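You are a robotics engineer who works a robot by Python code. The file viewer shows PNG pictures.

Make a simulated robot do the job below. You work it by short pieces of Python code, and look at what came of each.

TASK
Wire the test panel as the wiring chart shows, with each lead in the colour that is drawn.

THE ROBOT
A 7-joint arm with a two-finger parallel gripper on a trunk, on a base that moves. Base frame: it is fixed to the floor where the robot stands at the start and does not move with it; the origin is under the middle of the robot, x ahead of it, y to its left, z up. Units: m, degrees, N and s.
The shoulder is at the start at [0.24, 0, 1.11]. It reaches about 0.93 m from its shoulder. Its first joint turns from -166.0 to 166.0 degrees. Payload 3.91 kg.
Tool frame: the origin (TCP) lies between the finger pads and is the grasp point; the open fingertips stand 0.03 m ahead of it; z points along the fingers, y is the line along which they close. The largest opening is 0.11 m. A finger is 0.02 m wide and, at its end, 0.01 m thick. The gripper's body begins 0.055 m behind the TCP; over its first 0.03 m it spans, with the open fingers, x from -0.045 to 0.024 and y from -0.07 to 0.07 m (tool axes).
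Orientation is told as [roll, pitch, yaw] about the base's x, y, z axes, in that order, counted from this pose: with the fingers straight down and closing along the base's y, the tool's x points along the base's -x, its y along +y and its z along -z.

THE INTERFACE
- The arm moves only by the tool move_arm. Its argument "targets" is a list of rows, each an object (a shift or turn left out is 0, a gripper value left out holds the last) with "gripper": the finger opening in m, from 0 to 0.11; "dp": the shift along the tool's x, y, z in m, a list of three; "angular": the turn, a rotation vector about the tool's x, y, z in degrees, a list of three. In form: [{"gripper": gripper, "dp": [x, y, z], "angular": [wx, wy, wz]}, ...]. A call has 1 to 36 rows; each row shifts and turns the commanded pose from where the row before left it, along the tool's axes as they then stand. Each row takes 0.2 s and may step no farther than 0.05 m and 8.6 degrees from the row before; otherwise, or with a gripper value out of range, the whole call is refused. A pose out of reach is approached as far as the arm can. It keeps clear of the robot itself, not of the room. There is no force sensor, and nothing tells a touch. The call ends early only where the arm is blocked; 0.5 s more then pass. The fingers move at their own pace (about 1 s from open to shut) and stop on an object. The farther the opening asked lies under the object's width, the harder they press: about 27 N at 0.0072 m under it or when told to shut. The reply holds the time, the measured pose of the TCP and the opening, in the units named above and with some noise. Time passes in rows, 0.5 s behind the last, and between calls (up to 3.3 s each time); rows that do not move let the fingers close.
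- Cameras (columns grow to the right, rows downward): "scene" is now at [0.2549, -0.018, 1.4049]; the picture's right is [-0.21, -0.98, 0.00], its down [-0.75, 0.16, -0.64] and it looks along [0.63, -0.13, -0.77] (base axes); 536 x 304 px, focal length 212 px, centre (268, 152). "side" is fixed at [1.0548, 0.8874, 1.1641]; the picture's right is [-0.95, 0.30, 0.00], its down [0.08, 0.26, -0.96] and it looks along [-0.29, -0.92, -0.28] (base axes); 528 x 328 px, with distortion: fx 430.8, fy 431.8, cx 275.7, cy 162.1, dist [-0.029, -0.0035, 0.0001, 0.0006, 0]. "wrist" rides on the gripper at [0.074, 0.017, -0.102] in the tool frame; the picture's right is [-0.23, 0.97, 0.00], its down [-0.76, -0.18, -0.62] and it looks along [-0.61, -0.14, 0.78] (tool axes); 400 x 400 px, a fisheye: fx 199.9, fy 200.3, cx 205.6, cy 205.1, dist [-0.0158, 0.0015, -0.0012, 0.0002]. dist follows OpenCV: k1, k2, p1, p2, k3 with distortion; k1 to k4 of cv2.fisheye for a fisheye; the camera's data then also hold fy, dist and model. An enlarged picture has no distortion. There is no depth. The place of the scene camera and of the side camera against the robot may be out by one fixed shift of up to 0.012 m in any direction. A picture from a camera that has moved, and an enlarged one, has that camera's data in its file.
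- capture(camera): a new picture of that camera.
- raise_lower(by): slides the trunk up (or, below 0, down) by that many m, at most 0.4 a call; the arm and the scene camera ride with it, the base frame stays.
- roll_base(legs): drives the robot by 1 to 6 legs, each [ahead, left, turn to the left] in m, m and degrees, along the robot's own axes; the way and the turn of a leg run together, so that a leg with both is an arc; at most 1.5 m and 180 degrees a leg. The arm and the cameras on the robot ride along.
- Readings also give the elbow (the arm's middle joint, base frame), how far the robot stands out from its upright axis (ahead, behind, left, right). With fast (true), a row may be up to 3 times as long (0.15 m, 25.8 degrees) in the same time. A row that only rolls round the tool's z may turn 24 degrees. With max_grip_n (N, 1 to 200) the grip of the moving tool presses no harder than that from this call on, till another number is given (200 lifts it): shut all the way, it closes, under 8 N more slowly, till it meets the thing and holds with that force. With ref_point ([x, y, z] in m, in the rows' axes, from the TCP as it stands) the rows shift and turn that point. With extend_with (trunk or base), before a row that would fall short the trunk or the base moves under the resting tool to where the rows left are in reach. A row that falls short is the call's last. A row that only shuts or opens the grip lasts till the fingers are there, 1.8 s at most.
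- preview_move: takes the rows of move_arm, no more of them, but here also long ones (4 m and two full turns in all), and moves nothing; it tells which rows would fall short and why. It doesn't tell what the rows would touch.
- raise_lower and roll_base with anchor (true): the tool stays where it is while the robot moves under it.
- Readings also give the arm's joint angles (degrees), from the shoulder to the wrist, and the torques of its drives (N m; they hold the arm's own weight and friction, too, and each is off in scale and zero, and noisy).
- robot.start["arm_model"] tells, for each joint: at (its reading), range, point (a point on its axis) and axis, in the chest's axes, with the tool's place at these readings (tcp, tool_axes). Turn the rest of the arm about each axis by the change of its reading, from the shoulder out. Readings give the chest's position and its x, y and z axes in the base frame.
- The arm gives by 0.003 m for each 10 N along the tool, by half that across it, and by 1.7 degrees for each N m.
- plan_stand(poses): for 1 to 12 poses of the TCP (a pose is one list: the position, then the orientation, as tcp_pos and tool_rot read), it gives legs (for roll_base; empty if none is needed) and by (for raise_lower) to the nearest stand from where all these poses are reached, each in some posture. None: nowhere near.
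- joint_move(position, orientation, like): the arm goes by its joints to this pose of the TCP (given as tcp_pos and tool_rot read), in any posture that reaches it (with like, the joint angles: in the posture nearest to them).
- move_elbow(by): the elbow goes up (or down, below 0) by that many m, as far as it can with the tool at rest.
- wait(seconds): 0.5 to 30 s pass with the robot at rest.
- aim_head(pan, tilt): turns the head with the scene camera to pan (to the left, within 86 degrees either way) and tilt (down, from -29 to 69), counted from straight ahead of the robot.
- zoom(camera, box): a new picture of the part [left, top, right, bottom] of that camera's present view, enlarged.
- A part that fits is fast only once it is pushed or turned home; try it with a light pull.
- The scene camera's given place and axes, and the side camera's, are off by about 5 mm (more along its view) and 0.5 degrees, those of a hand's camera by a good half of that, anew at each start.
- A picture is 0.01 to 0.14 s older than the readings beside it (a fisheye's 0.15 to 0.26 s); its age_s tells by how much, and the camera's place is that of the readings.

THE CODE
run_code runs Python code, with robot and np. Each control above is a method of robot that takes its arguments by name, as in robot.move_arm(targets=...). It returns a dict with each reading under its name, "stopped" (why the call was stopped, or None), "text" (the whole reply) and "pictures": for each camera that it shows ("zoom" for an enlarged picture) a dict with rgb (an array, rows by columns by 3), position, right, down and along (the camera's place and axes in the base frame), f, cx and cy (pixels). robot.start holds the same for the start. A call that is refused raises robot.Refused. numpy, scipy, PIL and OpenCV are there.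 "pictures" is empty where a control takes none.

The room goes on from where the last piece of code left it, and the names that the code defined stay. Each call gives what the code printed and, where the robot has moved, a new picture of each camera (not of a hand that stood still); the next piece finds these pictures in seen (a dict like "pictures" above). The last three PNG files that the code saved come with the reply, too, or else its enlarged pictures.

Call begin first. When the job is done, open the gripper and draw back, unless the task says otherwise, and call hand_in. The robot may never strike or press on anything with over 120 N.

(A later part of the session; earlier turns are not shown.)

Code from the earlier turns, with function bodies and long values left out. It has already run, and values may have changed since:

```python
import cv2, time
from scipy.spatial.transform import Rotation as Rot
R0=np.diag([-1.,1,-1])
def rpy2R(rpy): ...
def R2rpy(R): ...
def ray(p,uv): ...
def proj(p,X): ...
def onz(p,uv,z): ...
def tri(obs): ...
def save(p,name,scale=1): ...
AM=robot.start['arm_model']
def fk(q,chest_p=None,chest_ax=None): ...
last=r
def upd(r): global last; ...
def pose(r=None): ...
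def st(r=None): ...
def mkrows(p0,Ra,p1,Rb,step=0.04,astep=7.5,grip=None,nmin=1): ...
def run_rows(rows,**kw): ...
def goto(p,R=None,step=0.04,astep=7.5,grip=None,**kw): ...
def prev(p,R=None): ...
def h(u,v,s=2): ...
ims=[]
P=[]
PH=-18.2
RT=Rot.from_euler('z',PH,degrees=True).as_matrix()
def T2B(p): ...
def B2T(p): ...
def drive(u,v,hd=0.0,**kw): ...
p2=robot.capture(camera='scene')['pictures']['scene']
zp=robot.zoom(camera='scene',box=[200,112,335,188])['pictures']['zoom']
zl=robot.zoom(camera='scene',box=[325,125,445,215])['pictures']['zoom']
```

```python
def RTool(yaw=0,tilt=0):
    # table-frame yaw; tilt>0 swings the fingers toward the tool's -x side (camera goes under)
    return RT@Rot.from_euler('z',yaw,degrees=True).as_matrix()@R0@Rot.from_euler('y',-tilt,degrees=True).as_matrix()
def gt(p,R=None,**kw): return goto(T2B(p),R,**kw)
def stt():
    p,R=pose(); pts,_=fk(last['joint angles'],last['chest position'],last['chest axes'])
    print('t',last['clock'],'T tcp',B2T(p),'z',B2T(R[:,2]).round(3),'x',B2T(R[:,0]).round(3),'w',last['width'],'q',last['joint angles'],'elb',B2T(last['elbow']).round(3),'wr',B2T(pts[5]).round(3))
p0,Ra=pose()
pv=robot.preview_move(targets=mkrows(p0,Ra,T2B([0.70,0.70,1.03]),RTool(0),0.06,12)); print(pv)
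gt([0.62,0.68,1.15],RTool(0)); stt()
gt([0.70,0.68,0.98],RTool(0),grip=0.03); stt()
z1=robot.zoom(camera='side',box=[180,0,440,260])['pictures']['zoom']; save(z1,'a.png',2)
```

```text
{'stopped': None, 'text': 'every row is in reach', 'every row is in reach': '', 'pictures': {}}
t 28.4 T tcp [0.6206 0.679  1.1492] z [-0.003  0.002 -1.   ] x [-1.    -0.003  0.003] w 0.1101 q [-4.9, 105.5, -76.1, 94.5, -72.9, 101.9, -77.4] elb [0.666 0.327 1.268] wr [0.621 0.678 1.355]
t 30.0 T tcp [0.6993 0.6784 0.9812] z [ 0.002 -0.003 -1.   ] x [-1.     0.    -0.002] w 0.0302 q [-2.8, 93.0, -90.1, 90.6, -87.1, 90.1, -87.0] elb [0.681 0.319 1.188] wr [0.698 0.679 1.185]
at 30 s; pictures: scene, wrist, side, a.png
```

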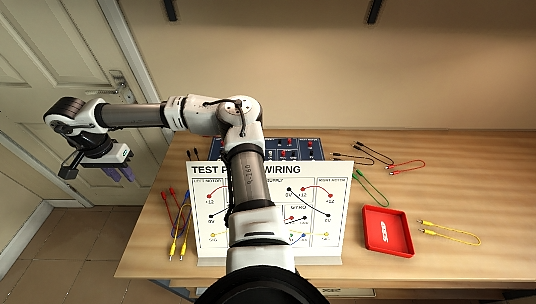

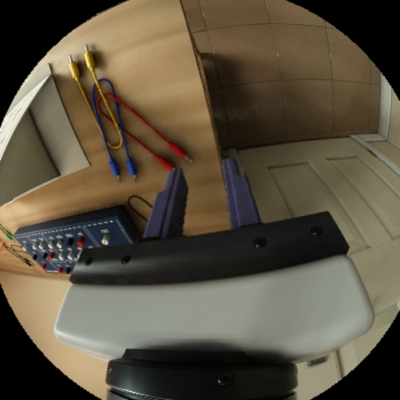

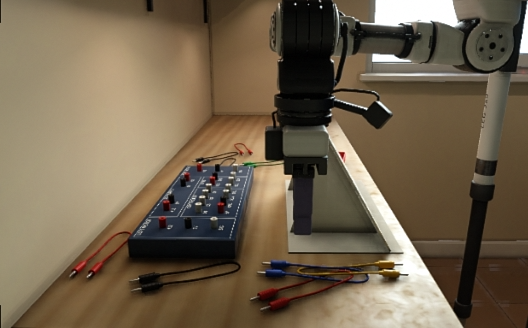

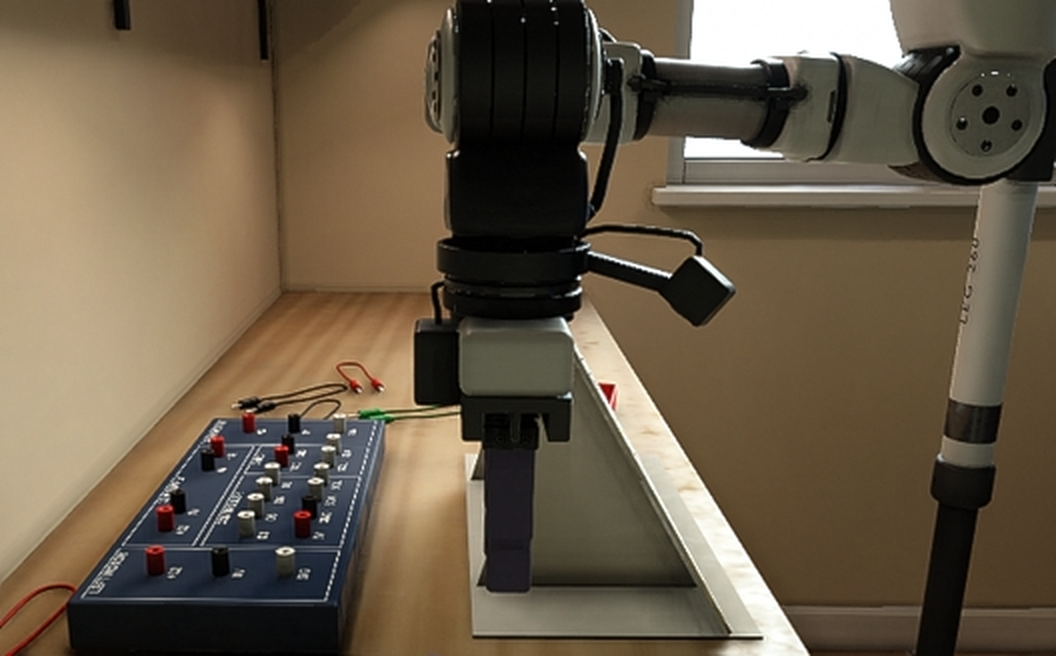

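```python
def ontool(p,uv,r=None,ax=1,val=0.0):
    P_,R_=pose(r); o,d=ray(p,uv); o=R_.T@(o-P_); d=R_.T@d
    return o+d*(val-o[ax])/d[ax]
for n,uv,y in [('tipL',(487,591),0.025),('tipR',(529,591),0.025),('cam bottom',(700,326),0.03),('cam right',(736,290),0.03),('cam top',(700,255),0.03),('cam left',(660,290),0.03),('box bl',(416,404),0.02),('box tl',(416,320),0.02),('rail l',(461,440),0.07),('rail r',(570,440),0.07),('ring l',(438,255),0),('ring r',(588,255),0),('wr l',(425,75),0),('wr r',(622,75),0)]:
    print(n,ontool(z1,h(*uv),val=y))
r=upd(robot.move_elbow(by=0.2)); stt()
gt([0.70,0.68,0.98],RTool(90),grip=0.0); stt()
upd(robot.wait(seconds=1.0))
z2=robot.zoom(camera='side',box=[200,60,420,260])['pictures']['zoom']; save(z2,'a.png',2)
z3=robot.zoom(camera='wrist',box=[150,120,270,240])['pictures']['zoom']; save(z3,'b.png',2)
print({k:v for k,v in z3.items() if k!='rgb'},z3['rgb'].shape)
```

```text
tipL [-0.0091  0.025   0.0415]
tipR [0.0108 0.025  0.0413]
cam bottom [ 0.0816  0.03   -0.0878]
cam right [ 0.096   0.03   -0.1036]
cam top [ 0.0795  0.03   -0.1187]
cam left [ 0.0633  0.03   -0.1035]
box bl [-0.0424  0.02   -0.049 ]
box tl [-0.0422  0.02   -0.0879]
rail l [-0.0223  0.07   -0.0481]
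rail r [ 0.0224  0.07   -0.0483]
ring l [-0.0328  0.     -0.114 ]
ring r [ 0.0355  0.     -0.1142]
wr l [-0.0385  0.     -0.1923]
wr r [ 0.0471  0.     -0.1925]
t 31.7 T tcp [0.7004 0.6784 0.9804] z [ 0.002  0.    -1.   ] x [-1.    -0.    -0.002] w 0.0302 q [-13.4, 123.7, -126.7, 90.5, -50.7, 60.0, -98.8] elb [0.62  0.365 1.346] wr [0.699 0.679 1.185]
t 35.2 T tcp [0.697  0.6813 0.9818] z [ 0.002 -0.002 -1.   ] x [-0.073 -0.997  0.002] w 0.0002 q [-3.2, 90.4, -87.9, 90.5, -89.7, 92.2, -172.4] elb [0.682 0.323 1.176] wr [0.697 0.683 1.188]
{'position': array([0.8309, 0.3685, 1.0857]), 'right': array([-0.8132,  0.582 , -0.0049]), 'down': array([0.4528, 0.638 , 0.6228]), 'along': array([ 0.3657,  0.5041, -0.7824]), 'f': 601.4, 'cx': 184.1, 'cy': 287.0, 'age_s': 0.237} (400, 400, 3)
at 36 s; pictures: scene, wrist, side, a.png, b.png
```

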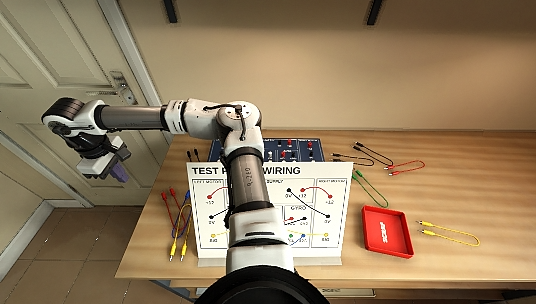

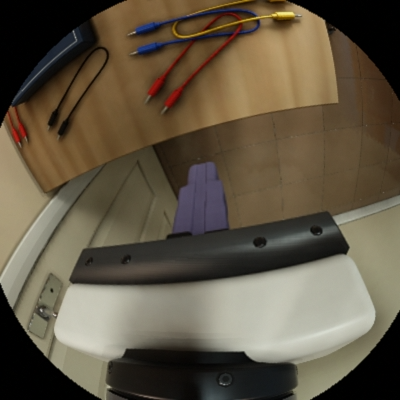

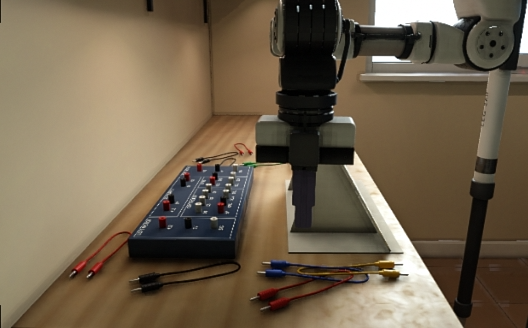

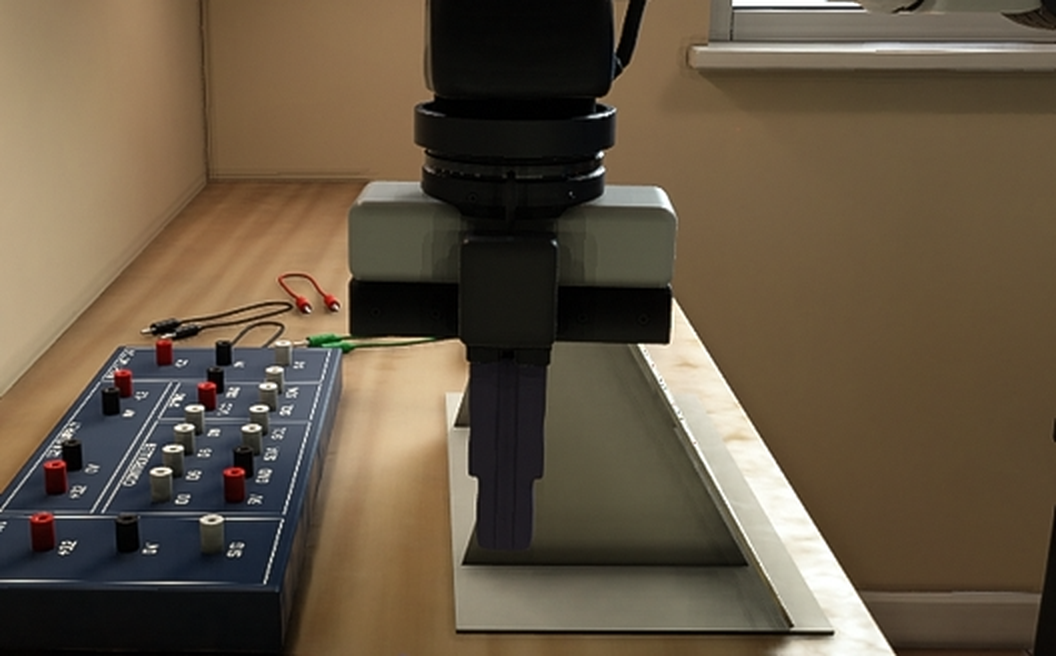

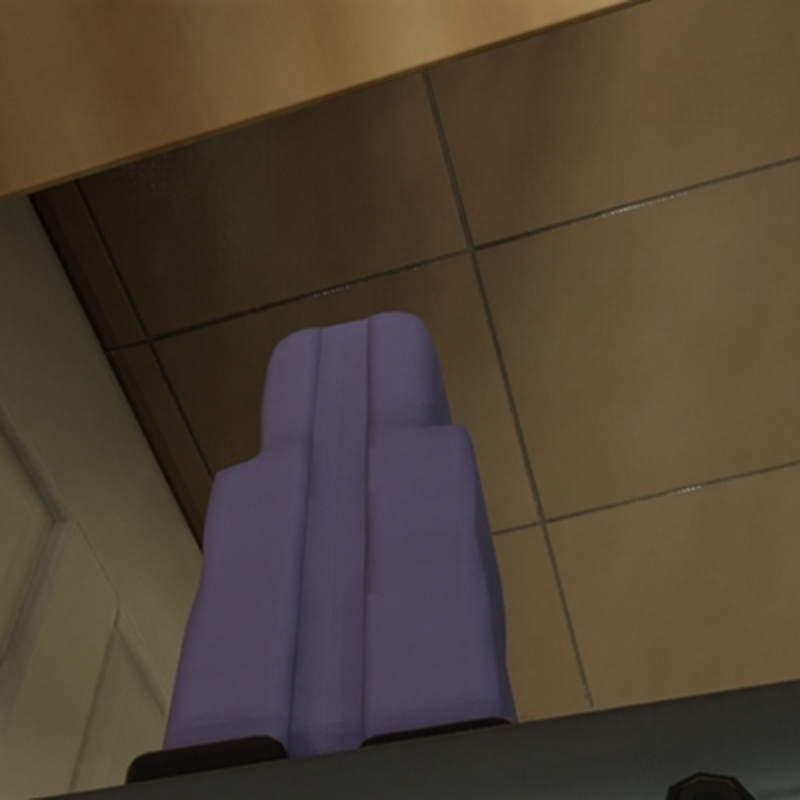

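```python
QLO=np.array([a for a,b in AM['range']]);QHI=np.array([b for a,b in AM['range']])
_P=np.array(AM['point']);_A=np.array(AM['axis']);_A/=np.linalg.norm(_A,axis=1)[:,None];_at=np.array(AM['at'])
_K=[np.array([[0,-a[2],a[1]],[a[2],0,-a[0]],[-a[1],a[0],0]]) for a in _A];_K2=[k@k for k in _K]
_tcp=np.array(AM['tcp']);_ta=np.array(AM['tool_axes']).T
def chestT(r=None):
    r=r or last
    return B2T(r['chest position']),RT.T@np.array(r['chest axes']).T
def fkT(q,ch=None):
    t,Rm=ch or chestT(); t=t.copy();Rm=Rm.copy()
    pts=np.zeros((8,3));axs=np.zeros((7,3));d=np.radians(np.array(q)-_at)
    for i in range(7):
        pts[i]=Rm@_P[i]+t; axs[i]=Rm@_A[i]
        Rm=Rm@(np.eye(3)+np.sin(d[i])*_K[i]+(1-np.cos(d[i]))*_K2[i]); t=pts[i]-Rm@_P[i]
    pts[7]=Rm@_tcp+t
    return pts,axs,Rm@_ta
def jac(pts,axs): return np.vstack([np.cross(axs,pts[7]-pts[:7]).T,axs.T])
def ikT(p,R,q0,ch=None,up=0.0,it=60,marg=2):
    q=np.array(q0,float); ch=ch or chestT()
    for k in range(it):
        pts,axs,Rt=fkT(q,ch)
        e=np.r_[p-pts[7],0.3*Rot.from_matrix(R@Rt.T).as_rotvec()]
        J=jac(pts,axs);J[3:]*=0.3
        if np.linalg.norm(e)<2e-4 and (up==0 or k>it*0.7): break
        free=np.ones(7,bool)
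        for _ in range(3):
            Jf=J*free; Ji=Jf.T@np.linalg.inv(Jf@Jf.T+1e-5*np.eye(6)); dq=Ji@e
            if up and k<it*0.7:
                g=np.zeros(7); g[:3]=np.cross(axs[:3],pts[3]-pts[:3])[:,2]; g*=free
                dq+=up*(g-Ji@(Jf@g))
            dq=np.degrees(dq); m=np.abs(dq).max()
            if m>15: dq*=15/m
            bad=((q+dq<QLO+marg)&(dq<0))|((q+dq>QHI-marg)&(dq>0))
            if not (bad&free).any(): break
            free&=~bad
        q=q+dq*free
    pts,axs,Rt=fkT(q,ch)
    e=np.r_[p-pts[7],0.3*Rot.from_matrix(R@Rt.T).as_rotvec()]
    return q,np.linalg.norm(e)
ZT=0.80
def sdbox(X,lo,hi):
    lo=np.array(lo);hi=np.array(hi);d=np.maximum(lo-X,X-hi)
    return np.linalg.norm(np.maximum(d,0),axis=1)+np.minimum(d.max(1),0)
def sdchart(X):
    poly=np.array([[0.50,0.79],[0.712,0.79],[0.70,0.84],[0.682,1.066],[0.668,1.066]])
    Q=X[:,[0,2]];ds=[];ins=np.ones(len(X),bool)
    for a,b in zip(poly,np.roll(poly,-1,0)):
        e=b-a;t=np.clip((Q-a)@e/(e@e),0,1);ds.append(np.linalg.norm(Q-a-t[:,None]*e,axis=1))
        ins&=(e[0]*(Q[:,1]-a[1])-e[1]*(Q[:,0]-a[0]))>=0
    d2=np.min(ds,0)*np.where(ins,-1,1); dv=np.maximum(0.045-X[:,1],X[:,1]-0.478)
    return np.hypot(np.maximum(d2,0),np.maximum(dv,0))+np.minimum(np.maximum(d2,dv),0)
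ENV={'table':((0.477,-1.2,0.3),(1.1,0.70,ZT)),'wall':((1.085,-2,0),(1.5,2,3)),'shelf':((0.84,-1.2,1.38),(1.2,0.69,1.9)),
 'br1':((1.055,0.54,1.24),(1.2,0.58,1.4)),'br2':((1.055,-0.075,1.24),(1.2,-0.035,1.4)),
 'panel':((0.80,0.04,0.7),(0.992,0.502,0.84)),'tray':((0.52,-0.175,0.7),(0.69,-0.03,0.842))}
def grid(xs,ys,zs): return np.array([[x,y,z] for x in xs for y in ys for z in zs])
GP=np.vstack([np.c_[grid([-0.024,0.024],np.linspace(-0.07,0.07,7),[-0.055,-0.095]),np.zeros(28)],
  np.c_[grid([-0.045],[-0.02,0,0.02],[-0.055,-0.095]),np.zeros(6)],
  [[0.080,0.018,-0.110,0.022],[0.05,0.01,-0.118,0.01],[0.075,0.018,-0.135,0.008],[0,0,-0.12,0.038],[0,0,-0.16,0.045]]])
def spheres(q,ch=None):
    pts,axs,Rt=fkT(q,ch);S=[];N=[]
    for t in np.linspace(0.3,1,6): S.append(np.r_[pts[1]+t*(pts[3]-pts[1]),0.055]);N.append('upper')
    S.append(np.r_[pts[3],0.07]);N.append('elbow')
    for t in np.linspace(0.1,0.9,8): S.append(np.r_[pts[3]+t*(pts[5]-pts[3]),0.052]);N.append('fore')
    S.append(np.r_[pts[5],0.058]);N.append('wrist')
    S=np.vstack([S,np.c_[GP[:,:3]@Rt.T+pts[7],GP[:,3]]]);N+=['body']*34+['cam']*3+['neck']*2
    return S,N
def clear(q,ch=None,top=1):
    S,N=spheres(q,ch);out=[]
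    for n,(lo,hi) in ENV.items():
        d=sdbox(S[:,:3],lo,hi)-S[:,3];i=d.argmin();out.append((round(float(d[i]),3),n,N[i]))
    d=sdchart(S[:,:3])-S[:,3];i=d.argmin();out.append((round(float(d[i]),3),'chart',N[i]))
    out.sort(); return out[0] if top==1 else out[:top]
def RTt(yaw=0,tilt=0): return RT.T@RTool(yaw,tilt)
def poseT(r=None):
    p,R=pose(r); return B2T(p),RT.T@R
def simpath(wps,q0=None,ch=None,up=0.0,start=None,verbose=True):
    q=np.array(q0 if q0 is not None else last['joint angles'],float);ch=ch or chestT()
    pts,_,Ra=fkT(q,ch);pa=pts[7];res=[]
    for pb,Rb in wps:
        pb=np.array(pb,float);rv=Rot.from_matrix(Ra.T@Rb).as_rotvec()
        n=int(max(1,np.ceil(np.linalg.norm(pb-pa)/0.03),np.ceil(np.degrees(np.linalg.norm(rv))/8)))
        worst=(9,);emax=0;lim=999
        for i in range(1,n+1):
            q,e=ikT(pa+(pb-pa)*i/n,Ra@Rot.from_rotvec(rv*i/n).as_matrix(),q,ch,up=up,it=20,marg=0)
            worst=min(worst,clear(q,ch));emax=max(emax,e);lim=min(lim,np.minimum(q-QLO,QHI-q)[[0,2,4,5,6]].min())
        res.append((worst,emax,lim,q.copy()))
        if verbose: print('  sim',pb.round(3),worst,'err %.4f lim %.0f'%(emax,lim),q.round(0),'elb',fkT(q,ch)[0][3].round(2))
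        pa,Ra=pb,Rb
    return res
print(clear(last['joint angles'],top=3))
print('fk err',fkT(last['joint angles'])[0][7]-poseT()[0])
t0=time.time()
for yaw in (-180,-135,-90,-45,0,45,90,135):
    for p in ([0.89,0.45,0.9],[0.89,0.27,0.9],[0.89,0.09,0.9]):
        q,e=ikT(np.array(p),RTt(yaw),[0,115,-170,80,0,40,-yaw-0.0] ,up=0.5)
        print(yaw,p,q.round(0),round(e,4),clear(q),fkT(q)[0][3].round(2))
print(time.time()-t0)
```

```text
[(0.04, 'chart', 'elbow'), (0.18, 'shelf', 'wrist'), (0.24, 'table', 'body')]
fk err [0.0002 0.0009 0.0007]
-180 [0.89, 0.45, 0.9] [   4.  118. -145.   80.  -41.   51.   43.] 0.0 (0.093, 'wall', 'cam') [0.66 0.27 1.31]
-180 [0.89, 0.27, 0.9] [  23.  121. -145.   88.  -42.   47.   28.] 0.0 (0.093, 'wall', 'cam') [0.63 0.16 1.33]
-180 [0.89, 0.09, 0.9] [  39.  118. -145.   80.  -41.   51.    8.] 0.0 (0.093, 'wall', 'cam') [0.59 0.07 1.31]
-135 [0.89, 0.45, 0.9] [   4.  118. -145.   80.  -41.   51.   -2.] 0.0 (0.104, 'wall', 'cam') [0.66 0.27 1.31]
-135 [0.89, 0.27, 0.9] [  23.  121. -145.   88.  -42.   47.  -17.] 0.0 (0.104, 'wall', 'cam') [0.63 0.16 1.33]
-135 [0.89, 0.09, 0.9] [  39.  118. -145.   80.  -41.   51.  -37.] 0.0 (0.1, 'chart', 'fore') [0.59 0.07 1.31]
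-90 [0.89, 0.45, 0.9] [   4.  118. -145.   80.  -41.   51.  -47.] 0.0 (0.115, 'panel', 'body') [0.66 0.27 1.31]
-90 [0.89, 0.27, 0.9] [  23.  121. -145.   88.  -42.   47.  -62.] 0.0 (0.115, 'chart', 'fore') [0.63 0.16 1.33]
-90 [0.89, 0.09, 0.9] [  39.  118. -145.   80.  -41.   51.  -82.] 0.0 (0.1, 'chart', 'fore') [0.59 0.07 1.31]
-45 [0.89, 0.45, 0.9] [   4.  118. -145.   80.  -41.   51.  -92.] 0.0 (0.115, 'panel', 'body') [0.66 0.27 1.31]
-45 [0.89, 0.27, 0.9] [  23.  121. -145.   88.  -42.   47. -107.] 0.0 (0.115, 'chart', 'fore') [0.63 0.16 1.33]
-45 [0.89, 0.09, 0.9] [  39.  118. -145.   80.  -41.   51. -127.] 0.0 (0.1, 'chart', 'fore') [0.59 0.07 1.31]
0 [0.89, 0.45, 0.9] [   4.  118. -145.   80.  -41.   51. -137.] 0.0 (0.101, 'chart', 'cam') [0.66 0.27 1.31]
0 [0.89, 0.27, 0.9] [  23.  121. -145.   88.  -42.   47. -152.] 0.0 (0.101, 'chart', 'cam') [0.63 0.16 1.33]
0 [0.89, 0.09, 0.9] [  41.  116. -141.   80.  -46.   52. -170.] 0.0 (0.096, 'chart', 'fore') [0.59 0.06 1.3 ]
45 [0.89, 0.45, 0.9] [  17.  103. -117.   80.  -71.   66. -170.] 0.0 (0.09, 'chart', 'fore') [0.67 0.19 1.24]
45 [0.89, 0.27, 0.9] [  59.   81.  -88.   92. -101.   92. -165.] 0.1974 (-0.001, 'chart', 'fore') [ 0.54 -0.02  1.11]
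45 [0.89, 0.09, 0.9] [  93.   93.  -90.   98.  -99.   81. -165.] 0.4118 (0.097, 'chart', 'body') [ 0.34 -0.09  1.19]
90 [0.89, 0.45, 0.9] [  18.  110. -125.  106. -102.   49. -165.] 0.1394 (0.018, 'chart', 'fore') [0.66 0.19 1.27]
90 [0.89, 0.27, 0.9] [  85.  113. -102.  109.  -89.   64. -165.] 0.5525 (0.034, 'chart', 'body') [ 0.38 -0.06  1.3 ]
90 [0.89, 0.09, 0.9] [ 103.  118. -110.  111.  -86.   58. -165.] 0.6359 (0.11, 'chart', 'body') [ 0.28 -0.05  1.33]
135 [0.89, 0.45, 0.9] [  24.  119. -134.  119. -145.   24. -165.] 0.2185 (-0.024, 'chart', 'wrist') [0.63 0.16 1.32]
135 [0.89, 0.27, 0.9] [  40.  115. -143.  109. -160.    2. -165.] 0.2145 (-0.005, 'chart', 'fore') [0.59 0.06 1.3 ]
135 [0.89, 0.09, 0.9] [ 102.  120. -112.  131. -120.   49. -165.] 0.6383 (0.02, 'chart', 'body') [ 0.29 -0.05  1.34]
1.5690197944641113
at 36 s; pictures: none, as the robot has not moved
```

```python
gt([0.70,0.68,1.02],RTool(0),grip=0.06); stt()
gt([0.75,0.66,1.02],RTool(-90)); stt()
upd(robot.move_elbow(by=0.25)); stt()
simpath([([0.89,0.58,1.0],RTt(-90)),([0.89,0.40,0.98],RTt(-90))])
gt([0.89,0.58,1.0]); stt(); print(clear(last['joint angles'],top=3))
```

```text
t 39.6 T tcp [0.7005 0.6799 1.0192] z [ 0.    -0.003 -1.   ] x [-1.    -0.003  0.   ] w 0.0599 q [-3.2, 94.0, -86.2, 89.5, -86.1, 94.0, -87.6] elb [0.682 0.32  1.197] wr [0.701 0.682 1.224]
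t 42.7 T tcp [0.7493 0.6599 1.0193] z [ 0.005  0.002 -1.   ] x [0.002 1.    0.002] w 0.0599 q [-0.5, 95.4, -87.9, 84.7, -85.0, 92.4, -4.8] elb [0.682 0.303 1.205] wr [0.749 0.66  1.225]
t 44.1 T tcp [0.7492 0.66   1.0197] z [ 0.005  0.003 -1.   ] x [0.003 1.    0.003] w 0.0599 q [-9.0, 123.6, -124.2, 84.6, -49.3, 65.3, -16.3] elb [0.624 0.343 1.35 ] wr [0.749 0.66  1.225]
  sim [0.89 0.58 1.  ] (0.091, 'shelf', 'fore') err 0.0000 lim 20 [  -4.  114. -127.   65.  -51.   71.  -37.] elb [0.66 0.32 1.3 ]
  sim [0.89 0.4  0.98] (0.089, 'shelf', 'fore') err 0.0000 lim 20 [  19.  120. -126.   84.  -52.   62.  -45.] elb [0.64 0.19 1.33]
t 45.6 T tcp [0.8896 0.5781 0.9997] z [ 0.003  0.002 -1.   ] x [0.002 1.    0.002] w 0.0599 q [0.2, 108.2, -114.2, 64.9, -62.6, 77.1, -32.6] elb [0.672 0.294 1.266] wr [0.89  0.579 1.206]
[(0.102, 'shelf', 'fore'), (0.111, 'br1', 'wrist'), (0.125, 'wall', 'body')]
at 46 s; pictures: scene, wrist, side
```

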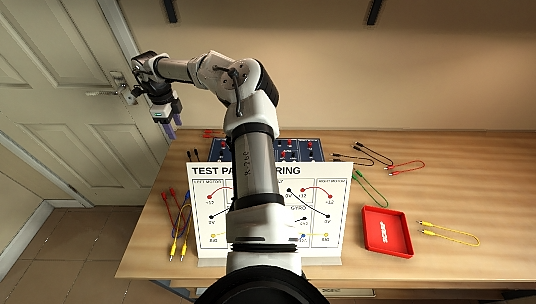

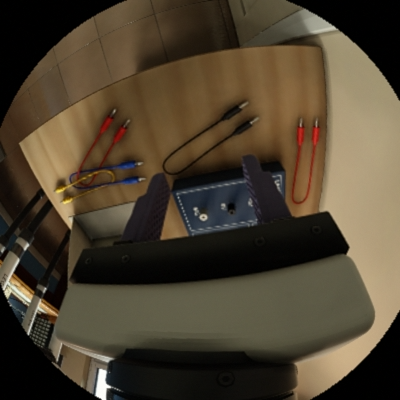

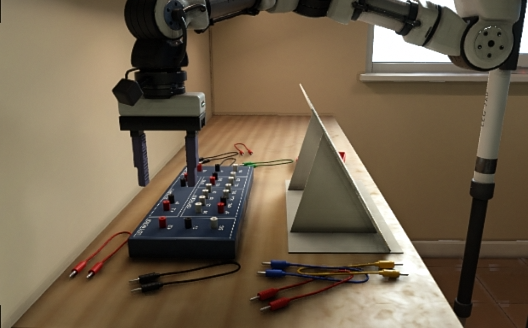

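```python
def armclear(q=None):
    S,N=spheres(q if q is not None else last['joint angles']);S=S[:15]
    return float((sdchart(S[:,:3])-S[:,3]).min())
def mv(p,R=None,step=0.035,astep=7.5,grip=None,chunk=7,minc=0.008,check=True,**kw):
    p=np.array(p,float); pa,Ra=poseT()
    if R is None: R=Ra
    if check:
        res=simpath([(p,R)],verbose=False)[0]
        if res[0][0]<minc and res[0][2] in('fore','elbow','upper') and res[0][1]=='chart':
            upd(robot.move_elbow(by=0.2)); res=simpath([(p,R)],verbose=False,up=0.3)[0]
        if res[0][0]<minc or res[1]>0.003: raise RuntimeError('unsafe path %s'%(res,))
    rows=mkrows(pa,Ra,p,R,step,astep,grip)
    for i in range(0,len(rows),chunk):
        if armclear()<0.075 and last['joint angles'][1]<119 and abs(last['joint angles'][2])<141:
            upd(robot.move_elbow(by=0.12))
        r=upd(robot.move_arm(targets=rows[i:i+chunk],**kw))
        if r.get('stopped'): raise RuntimeError('stopped '+r['text'])
    e=poseT()[0]-p
    if np.linalg.norm(e)>0.004: print('pos err',e, r['text'][-200:])
    return r
def camT(p):
    q=dict(p)
    for k in('position','right','down','along'): q[k]=B2T(p[k])
    return q
def snap(cam='wrist',box=None):
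    r=robot.zoom(camera=cam,box=[float(x) for x in box]) if box is not None else robot.capture(camera=cam)
    p=camT(r['pictures']['zoom' if box is not None else cam]); p['tool']=poseT(); p['cam']=cam; p['q']=last['joint angles']
    return p
V=[]
for v in (0.40,0.30,0.20,0.10,0.0):
    mv([0.89,v,0.96],RTt(-90),grip=0.11); upd(robot.wait(seconds=0.5)); stt()
    V.append(snap('wrist',[105,45,305,245]))
save(np.hstack([p['rgb'] for p in V[:3]]),'a.png',1.3)
save(np.hstack([p['rgb'] for p in V[3:]]),'b.png',1.3)
print(robot.capture(camera='wrist')['text'])
```

```text
t 47.7 T tcp [0.8914 0.4024 0.9594] z [ 0.003  0.002 -1.   ] x [0.002 1.    0.002] w 0.1096 q [24.0, 109.9, -114.4, 84.5, -66.4, 69.0, -38.6] elb [0.652 0.155 1.281] wr [0.89  0.403 1.165]
t 49.1 T tcp [0.8894 0.3005 0.9614] z [-0.003  0.002 -1.   ] x [0.002 1.    0.002] w 0.1096 q [36.5, 109.6, -111.8, 88.0, -68.1, 70.3, -46.5] elb [0.621 0.09  1.278] wr [0.89  0.301 1.167]
t 50.7 T tcp [0.8895 0.1987 0.9586] z [-0.005  0.002 -1.   ] x [0.002 1.    0.002] w 0.1096 q [46.4, 108.9, -111.7, 87.2, -68.6, 70.7, -56.9] elb [0.586 0.039 1.27 ] wr [0.89  0.199 1.164]
pos err [0.0002 0.0023 0.0044] 44, -18.5]
stands out: [0.877, 0.34, 0.34, 0.34]
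chest position: [0.297, 0.1848, 1.1677]
chest axes: [[0.9481, -0.3181, 0.0], [0.3181, 0.9481, -0.0001], [0.0, 0.0001, 1.0]]
head pan, tilt: [0.0, 48.1]
t 52.2 T tcp [0.8903 0.1025 0.9643] z [ 0.003 -0.009 -1.   ] x [-0.     1.    -0.009] w 0.1096 q [53.7, 107.9, -111.3, 82.3, -68.8, 72.3, -68.4] elb [0.553 0.005 1.266] wr [0.89  0.103 1.17 ]
t 53.8 T tcp [ 0.8904 -0.0021  0.9582] z [ 0.005  0.004 -1.   ] x [-0.003  1.     0.003] w 0.1096 q [58.1, 104.3, -111.4, 71.5, -68.7, 74.8, -82.7] elb [ 0.538 -0.017  1.242] wr [ 0.889 -0.002  1.164]
taken
at 54 s; pictures: scene, wrist, side, a.png, b.png
```

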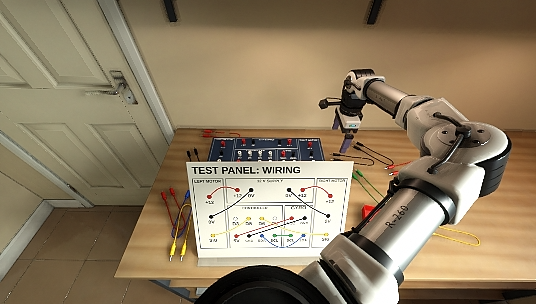

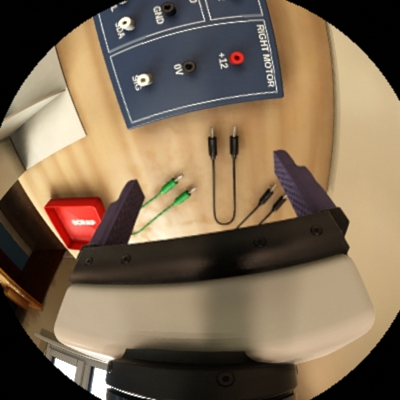

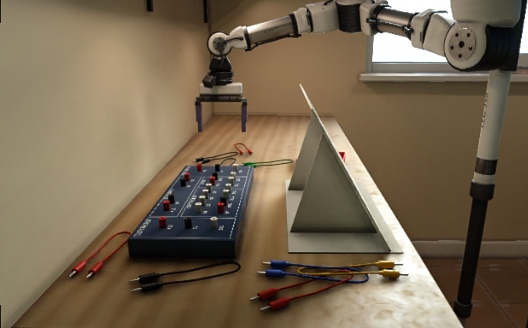

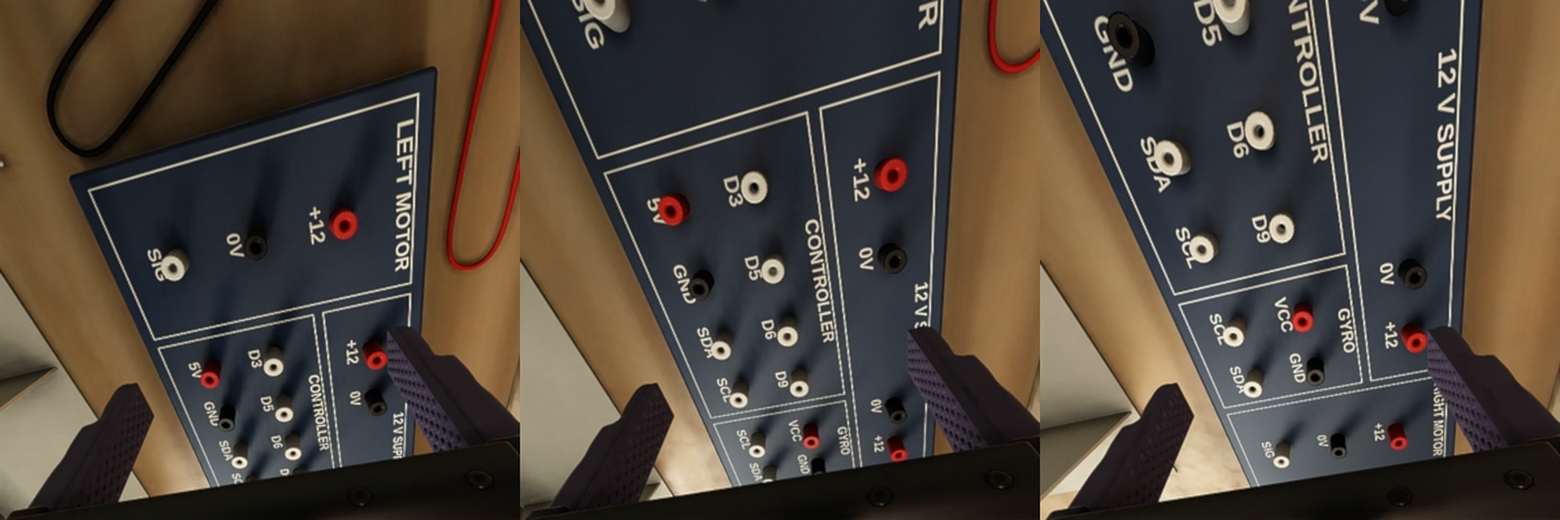

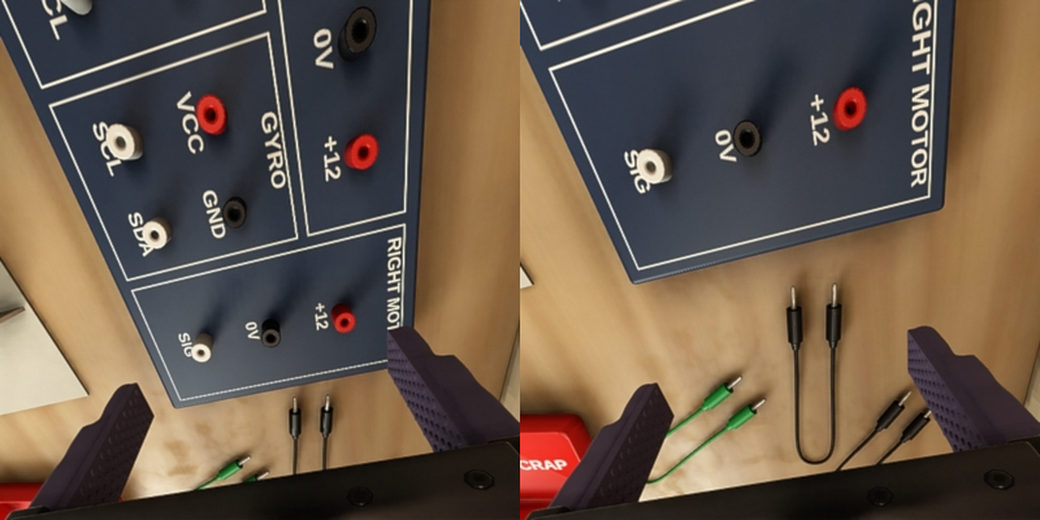

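```python
CMD=list(poseT())
def mv(p=None,R=None,step=0.035,astep=7.5,grip=None,chunk=7,minc=0.008,check=True,nmin=1,**kw):
    pa,Ra=CMD
    p=np.array(pa if p is None else p,float)
    if R is None: R=Ra
    if check:
        res=simpath([(p,R)],verbose=False)[0]
        if res[0][0]<minc and res[0][2] in('fore','elbow','upper') and res[0][1]=='chart':
            upd(robot.move_elbow(by=0.2)); res=simpath([(p,R)],verbose=False,up=0.3)[0]
        if res[0][0]<minc or res[1]>0.003: raise RuntimeError('unsafe path %s'%(res,))
    rows=mkrows(pa,Ra,p,R,step,astep,grip,nmin)
    for i in range(0,len(rows),chunk):
        if check and armclear()<0.075 and last['joint angles'][1]<119 and abs(last['joint angles'][2])<141:
            upd(robot.move_elbow(by=0.12))
        r=upd(robot.move_arm(targets=rows[i:i+chunk],**kw))
        if r.get('stopped'):
            CMD[:]=poseT(); raise RuntimeError('stopped '+r['text'])
    CMD[:]=[p,R]
    e,a=perr()
    if np.linalg.norm(e)>4 or np.linalg.norm(a)>1.5: print('pose err mm',e,'deg',a)
    return r
def perr():
    p,R=poseT(); return ((p-CMD[0])*1000).round(1),np.degrees(Rot.from_matrix(R@CMD[1].T).as_rotvec()).round(2)
for p,yaw,tilt in [([0.89,0.12,0.97],-135,0),([0.87,0.15,0.94],-180,0),([0.87,0.27,0.97],-180,-10),([0.87,0.38,0.94],-180,0),([0.89,0.42,0.96],-225,0),([0.89,0.45,0.94],-260,0),([0.89,0.33,0.96],-260,-15),([0.89,0.30,0.94],-180,0),([0.89,0.28,0.92],-90,-15),([0.91,0.28,0.95],-45,0),([0.91,0.33,0.94],0,0),([0.91,0.20,0.94],0,0)]:
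    mv(p,RTt(yaw,tilt)); upd(robot.wait(seconds=0.5)); print(perr(),last['joint angles'],clear(last['joint angles']))
    V.append(snap('wrist',[105,45,305,245]))
save(np.vstack([np.hstack([p['rgb'] for p in V[5+4*i:9+4*i]]) for i in range(3)]),'a.png',0.8)
```

```text
(array([-1. ,  0.1,  1.5]), array([ 0.07, -0.07,  0.1 ])) [51.8, 110.8, -114.0, 83.6, -65.2, 70.3, -22.5] (0.106, 'wall', 'cam')
(array([ 1.1,  0.9, -2.7]), array([-0.1, -0. , -0. ])) [51.9, 108.7, -114.3, 90.0, -69.7, 67.1, 29.4] (0.092, 'chart', 'fore')
pose err mm [ 4.5  1.  -0.2] deg [-0.   0.3 -0. ]
(array([ 4.4,  0.7, -0. ]), array([0.1 , 0.3 , 0.02])) [47.0, 109.1, -106.1, 100.4, -81.1, 65.0, 50.5] (0.107, 'chart', 'fore')
(array([ 3.6, -0.6,  0.1]), array([ 0.1,  0. , -0. ])) [30.3, 104.0, -108.1, 89.5, -75.0, 72.5, 54.3] (0.098, 'chart', 'fore')
(array([-0.1,  2.5, -1.6]), array([ 0.21,  0.07, -0.  ])) [22.8, 106.6, -110.5, 82.9, -69.9, 72.5, 98.7] (0.118, 'chart', 'fore')
(array([ 1.5, -0.8, -2. ]), array([0.26, 0.25, 0.1 ])) [17.7, 106.7, -115.1, 80.2, -67.6, 69.4, 134.2] (0.112, 'chart', 'fore')
(array([-0.1, -2.1,  2.5]), array([0.1 , 0.02, 0.1 ])) [27.7, 109.7, -113.4, 87.8, -79.2, 79.0, 134.5] (0.121, 'chart', 'fore')
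(array([ 0.9, -0. , -0.9]), array([0.2, 0.1, 0.1])) [38.4, 101.0, -105.5, 87.8, -77.9, 75.1, 45.8] (0.086, 'chart', 'fore')
(array([1. , 1.1, 0.2]), array([ 0.1 ,  0.29, -0.02])) [43.4, 103.1, -112.6, 86.8, -60.5, 60.4, -58.5] (0.077, 'chart', 'fore')
(array([ 0.8,  1.8, -2.2]), array([ 0.  ,  0.28, -0.2 ])) [36.3, 105.7, -111.4, 82.5, -70.3, 72.0, -95.1] (0.106, 'wall', 'body')
(array([ 0.7,  1.6, -0.8]), array([ 0. ,  0.1, -0.3])) [32.0, 101.9, -108.1, 81.8, -75.0, 74.3, -134.3] (0.095, 'chart', 'fore')
(array([ 1.1,  0.4, -2.9]), array([-0. ,  0.1,  0.1])) [44.6, 102.2, -108.7, 81.7, -74.5, 73.8, -147.7] (0.088, 'chart', 'fore')
at 83 s; pictures: scene, wrist, side, a.png
```

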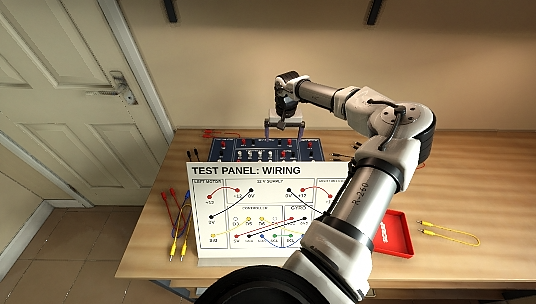

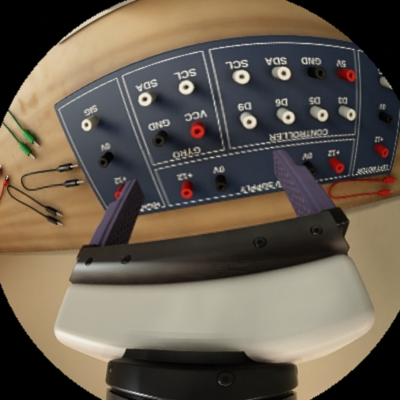

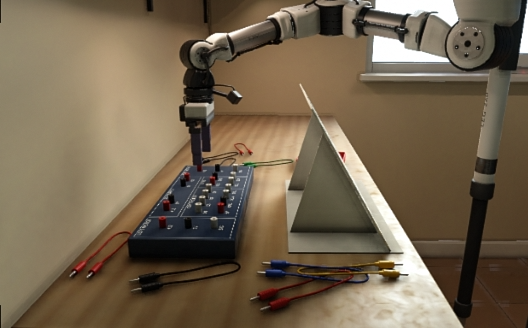

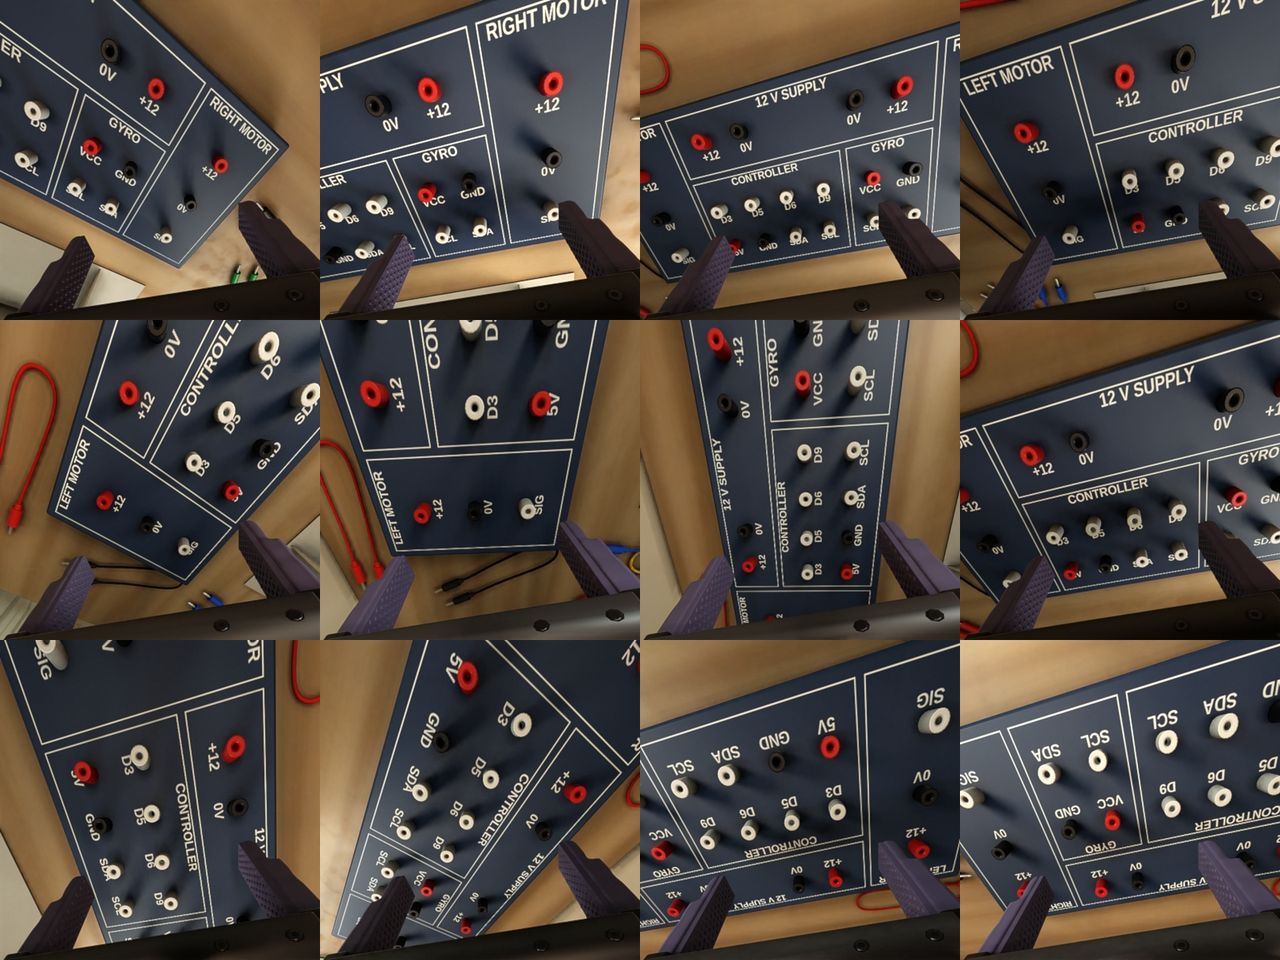

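```python
ZS=0.856
init={'LSIG':(0,173,267),'L0V':(0,255,246),'L12':(0,344,224),'5V':(1,151,209),'D3':(1,233,187),'S12L':(1,370,175),'S0L':(1,371,258),'GND':(1,180,288),'D5':(1,252,270),
'SDA':(2,127,157),'D6':(2,219,130),'SCL':(2,161,248),'D9':(2,240,228),'S0R':(2,372,276),'S12R':(3,362,152),'VCC':(3,211,116),'GSCL':(3,121,141),'GGND':(3,235,214),'GSDA':(3,154,235),
'RSIG':(4,131,166),'R0V':(4,227,138),'R12':(4,330,108)}
SK={n:onz(V[i],h(u,v,1.3),ZS) for n,(i,u,v) in init.items()}
for n in SK: print(n,SK[n])
def rect(p,c,half=0.012,res=0.0002,z=None,hv=None):
    # top-down patch: rows go along -u, columns along -v
    hv=hv or half
    a=np.arange(-half,half+res/2,res);b=np.arange(-hv,hv+res/2,res)
    U,Vv=np.meshgrid(c[0]-a,c[1]-b,indexing='ij')
    X=np.stack([U.ravel(),Vv.ravel(),np.full(U.size,c[2] if z is None else z)],1)
    uv=proj(p,X).reshape(len(a),len(b),2).astype(np.float32)
    bad=((X-p['position'])@p['along']<0.01).reshape(len(a),len(b)); uv[bad]=-100
    return cv2.remap(p['rgb'],uv[...,0],uv[...,1],cv2.INTER_CUBIC),a,b
rows_=[]
for i in (0,1,3,6,8,10,15):
    rows_.append(np.hstack([rect(V[i],SK[n])[0] for n in ['LSIG','L0V','L12','5V','D3','S12L','S0L','D5','D6','VCC','R12']]))
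save(np.vstack(rows_),'a.png',1)
```

```text
LSIG [0.8491 0.4407 0.856 ]
L0V [0.8955 0.4404 0.856 ]
L12 [0.9424 0.4398 0.856 ]
5V [0.8468 0.367  0.856 ]
D3 [0.8901 0.3663 0.856 ]
S12L [0.9558 0.3558 0.856 ]
S0L [0.9549 0.3183 0.856 ]
GND [0.8468 0.3273 0.856 ]
D5 [0.8898 0.3272 0.856 ]
SDA [0.8449 0.2861 0.856 ]
D6 [0.8894 0.2854 0.856 ]
SCL [0.8448 0.247  0.856 ]
D9 [0.8883 0.2463 0.856 ]
S0R [0.9538 0.207  0.856 ]
S12R [0.9548 0.1645 0.856 ]
VCC [0.8888 0.1928 0.856 ]
GSCL [0.8451 0.194  0.856 ]
GGND [0.8891 0.1538 0.856 ]
GSDA [0.844  0.1544 0.856 ]
RSIG [0.8458 0.0828 0.856 ]
R0V [0.8927 0.0824 0.856 ]
R12 [0.9393 0.0819 0.856 ]
at 83 s; pictures: a.png
```

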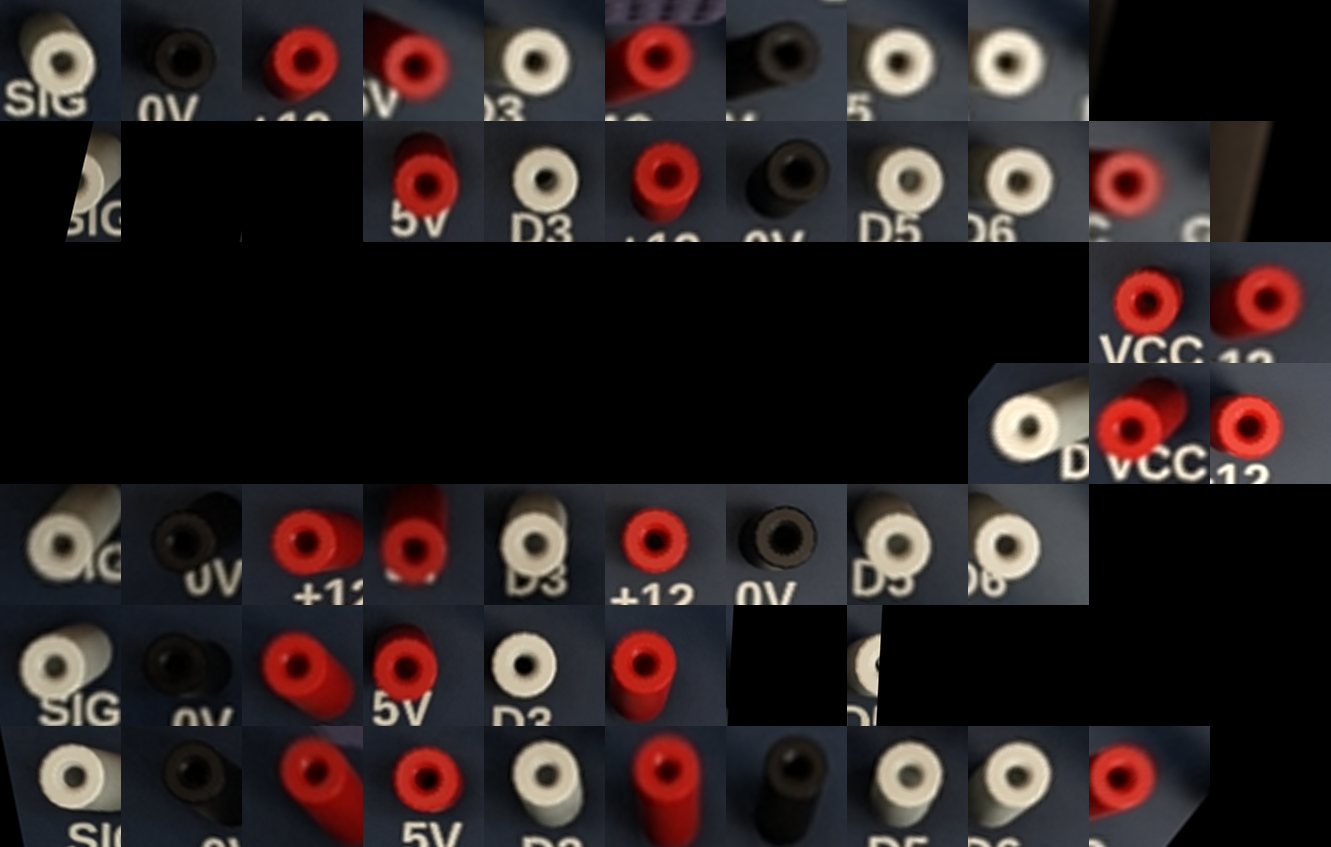

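```python
from scipy.optimize import least_squares
COL={n:('r' if n in('L12','S12L','S12R','R12','5V','VCC') else 'k' if n in('L0V','S0L','S0R','R0V','GND','GGND') else 'w') for n in SK}
def ringT(res=0.0002):
    a=np.arange(-0.0074,0.0074+res/2,res);r=np.hypot(*np.meshgrid(a,a))
    t=np.where(r<0.0027,0.15,np.where(r<0.0063,1.0,0.35)).astype(np.float32)
    return cv2.GaussianBlur(t,(0,0),2),(r<0.0074).astype(np.float32)
TT,TM=ringT()
def findsock(p,n,c=None,half=0.013):
    c=SK[n] if c is None else c
    uv=proj(p,c)[0];H,W=p['rgb'].shape[:2]
    if (c-p['position'])@p['along']<0.02 or not(12<uv[0]<W-12 and 12<uv[1]<H-12): return None
    im,a,b=rect(p,c,half); im=im.astype(np.float32)
    g=im[...,0] if COL[n]!='k' else im[...,0]-0.5*im[...,2]
    m=cv2.matchTemplate(g,TT,cv2.TM_CCOEFF_NORMED,mask=TM); m[~np.isfinite(m)]=0
    i,j=np.unravel_index(m.argmax(),m.shape)
    if not(0<i<m.shape[0]-1 and 0<j<m.shape[1]-1): return None
    di=0.5*(m[i-1,j]-m[i+1,j])/(m[i-1,j]-2*m[i,j]+m[i+1,j]);dj=0.5*(m[i,j-1]-m[i,j+1])/(m[i,j-1]-2*m[i,j]+m[i,j+1])
    k=TT.shape[0]//2
    X=np.array([c[0]-(a[0]+(i+di+k)*0.0002),c[1]-(b[0]+(j+dj+k)*0.0002),c[2]])
    return proj(p,X)[0],float(m[i,j]),X
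OBS=[]
for i,p in enumerate(V):
    s=''
    for n in SK:
        f=findsock(p,n)
        if f and f[1]>(0.78 if COL[n]!='k' else 0.7): OBS.append((i,n,f[0])); s+=' %s'%n
    print(i,s)
# nominal mount from the pictures
M=[]
for p in V:
    P_,R_=p['tool']; M.append(np.r_[R_.T@(p['position']-P_),R_.T@p['right'],R_.T@p['along']])
M=np.array(M);print(M.mean(0),M.std(0)*1000)
```

```text
0  LSIG L12 5V D3 S12L S0L D5 SDA D6
1  5V D3 S12L S0L D5 SDA D6 SCL D9 S0R S12R VCC GSCL
2  SDA D6 SCL D9 S0R S12R VCC GSCL GSDA RSIG R0V R12
3  S0R S12R VCC GSCL GSDA RSIG R0V R12
4  RSIG R0V R12
5  SCL D9 S0R S12R VCC GSCL GSDA RSIG R12
6  SDA D6 D9 S0R S12R VCC GSCL GSDA R12
7  LSIG D3 S12L S0L D5 SDA D6 SCL D9 S0R
8  LSIG L12 5V D3 S12L S0L D5 D6
9  LSIG L12 5V D3 S12L D5
10  LSIG L12 5V D3 S12L
11  5V D3 S12L S0L D5 SDA D6 SCL D9 S0R
12  L0V 5V D3 S12L S0L D5 SDA D6 SCL D9 S0R VCC
13  5V D3 S12L S0L D5 SDA D6 SCL D9
14  5V D3 S12L S0L D5 SDA D6 SCL D9 S0R S12R VCC GSCL
15  LSIG L0V L12 5V D3 S12L S0L GND D5 SDA D6 SCL D9 S12R
16  SDA D6 SCL D9 S0R S12R VCC GSCL GGND GSDA R0V
[ 0.0736  0.0172 -0.1021 -0.227   0.9739 -0.     -0.6063 -0.1413  0.7826] [1.0583 0.868  0.661  1.1742 0.2754 1.1834 1.197  1.3814 0.8952]
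at 83 s; pictures: none, as the robot has not moved
```

```python
def camR(p):
    A=np.stack([p['right'],p['down'],p['along']],1); U,_,Vt=np.linalg.svd(A); return U@Vt
def corr(p,x):
    A=camR(p);q=dict(p);q['position']=p['position']+A@x[:3];A=A@Rot.from_rotvec(x[3:6]).as_matrix()
    q['right'],q['down'],q['along']=A.T; return q
names=list(SK)
def resid(x,per=False):
    X=x[6:6+66].reshape(22,3);out=[]
    for i,p in enumerate(V):
        q=corr(p,x[:6])
        if per: q=corr(q,x[72+6*i:78+6*i])
        o=[(names.index(n),uv) for j,n,uv in OBS if j==i]
        out.append((proj(q,X[[k for k,_ in o]])-np.array([uv for _,uv in o])).ravel()/0.5)
    out.append((X[:,2]-X[:,2].mean())/0.0002)
    out.append((X-np.array([SK[n] for n in names])).ravel()/0.02)
    if per: out.append((x[72:].reshape(-1,6)/np.array([.001]*3+[.002]*3)).ravel())
    return np.concatenate(out)
x0=np.r_[np.zeros(6),np.array([SK[n] for n in names]).ravel()]
s=least_squares(resid,x0,loss='soft_l1'); print('mount',s.x[:3]*1000,np.degrees(s.x[3:6]),'rms px',np.sqrt(np.mean(s.fun[:2*len(OBS)]**2))*0.5)
s2=least_squares(resid,np.r_[s.x,np.zeros(6*len(V))],args=(True,),loss='soft_l1'); print('mount',s2.x[:3]*1000,np.degrees(s2.x[3:6]),'rms px',np.sqrt(np.mean(s2.fun[:2*len(OBS)]**2))*0.5)
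print((s2.x[72:].reshape(-1,6)*np.array([1000]*3+[57.3]*3)).round(2))
for n,X in zip(names,s2.x[6:72].reshape(22,3)): print(n,X)
```

```text
mount [ 0.6793  0.105  -3.3369] [ 0.159  -0.0523 -0.1093] rms px 0.9322114991663406
mount [ 1.2025  0.6205 -3.6435] [ 0.1978 -0.1871 -0.2056] rms px 0.09933577739793509
[[ 0.32  0.36  0.11 -0.02  0.02 -0.02]
 [-0.01  0.04  0.55  0.    0.01 -0.02]
 [ 0.25 -0.   -0.09  0.    0.03 -0.02]
 [-0.19 -0.57  0.18  0.01 -0.04  0.04]
 [ 0.12  0.51  0.04 -0.02  0.01  0.  ]
 [-0.   -0.29  0.35  0.01 -0.01  0.03]
 [ 0.3  -0.46  0.06  0.01 -0.01  0.04]
 [ 1.09  0.68  0.6  -0.04  0.09 -0.03]
 [-0.16  0.25  0.56 -0.02  0.02 -0.05]
 [ 0.18  0.15 -0.94  0.01 -0.01  0.03]
 [-0.71  0.51 -0.39 -0.01 -0.07  0.03]
 [-1.75 -0.56 -0.08  0.02 -0.05 -0.01]
 [-0.96 -0.24  0.71  0.   -0.08  0.02]
 [ 0.03  0.19 -0.85  0.01  0.02 -0.02]
 [-0.33 -0.5  -0.47  0.03 -0.01 -0.01]
 [ 0.45 -0.62 -0.39  0.01  0.02  0.  ]
 [ 0.57  0.51 -0.14 -0.01  0.05 -0.01]]
LSIG [0.8482 0.4412 0.8551]
L0V [0.8961 0.4408 0.8551]
L12 [0.9442 0.4403 0.855 ]
5V [0.8455 0.3681 0.8551]
D3 [0.8906 0.3678 0.855 ]
S12L [0.9585 0.3571 0.855 ]
S0L [0.958  0.3171 0.8551]
GND [0.845  0.3283 0.8551]
D5 [0.8902 0.3278 0.855 ]
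SDA [0.8448 0.2881 0.8551]
D6 [0.8898 0.2877 0.8551]
SCL [0.8444 0.248  0.8551]
D9 [0.8894 0.2476 0.855 ]
S0R [0.9571 0.2069 0.8551]
S12R [0.9567 0.1669 0.8551]
VCC [0.8889 0.1965 0.855 ]
GSCL [0.8439 0.197  0.8551]
GGND [0.8884 0.1563 0.8551]
GSDA [0.8436 0.1569 0.8551]
RSIG [0.8447 0.0847 0.8551]
R0V [0.893  0.0842 0.8551]
R12 [0.9409 0.0838 0.855 ]
at 83 s; pictures: none, as the robot has not moved
```

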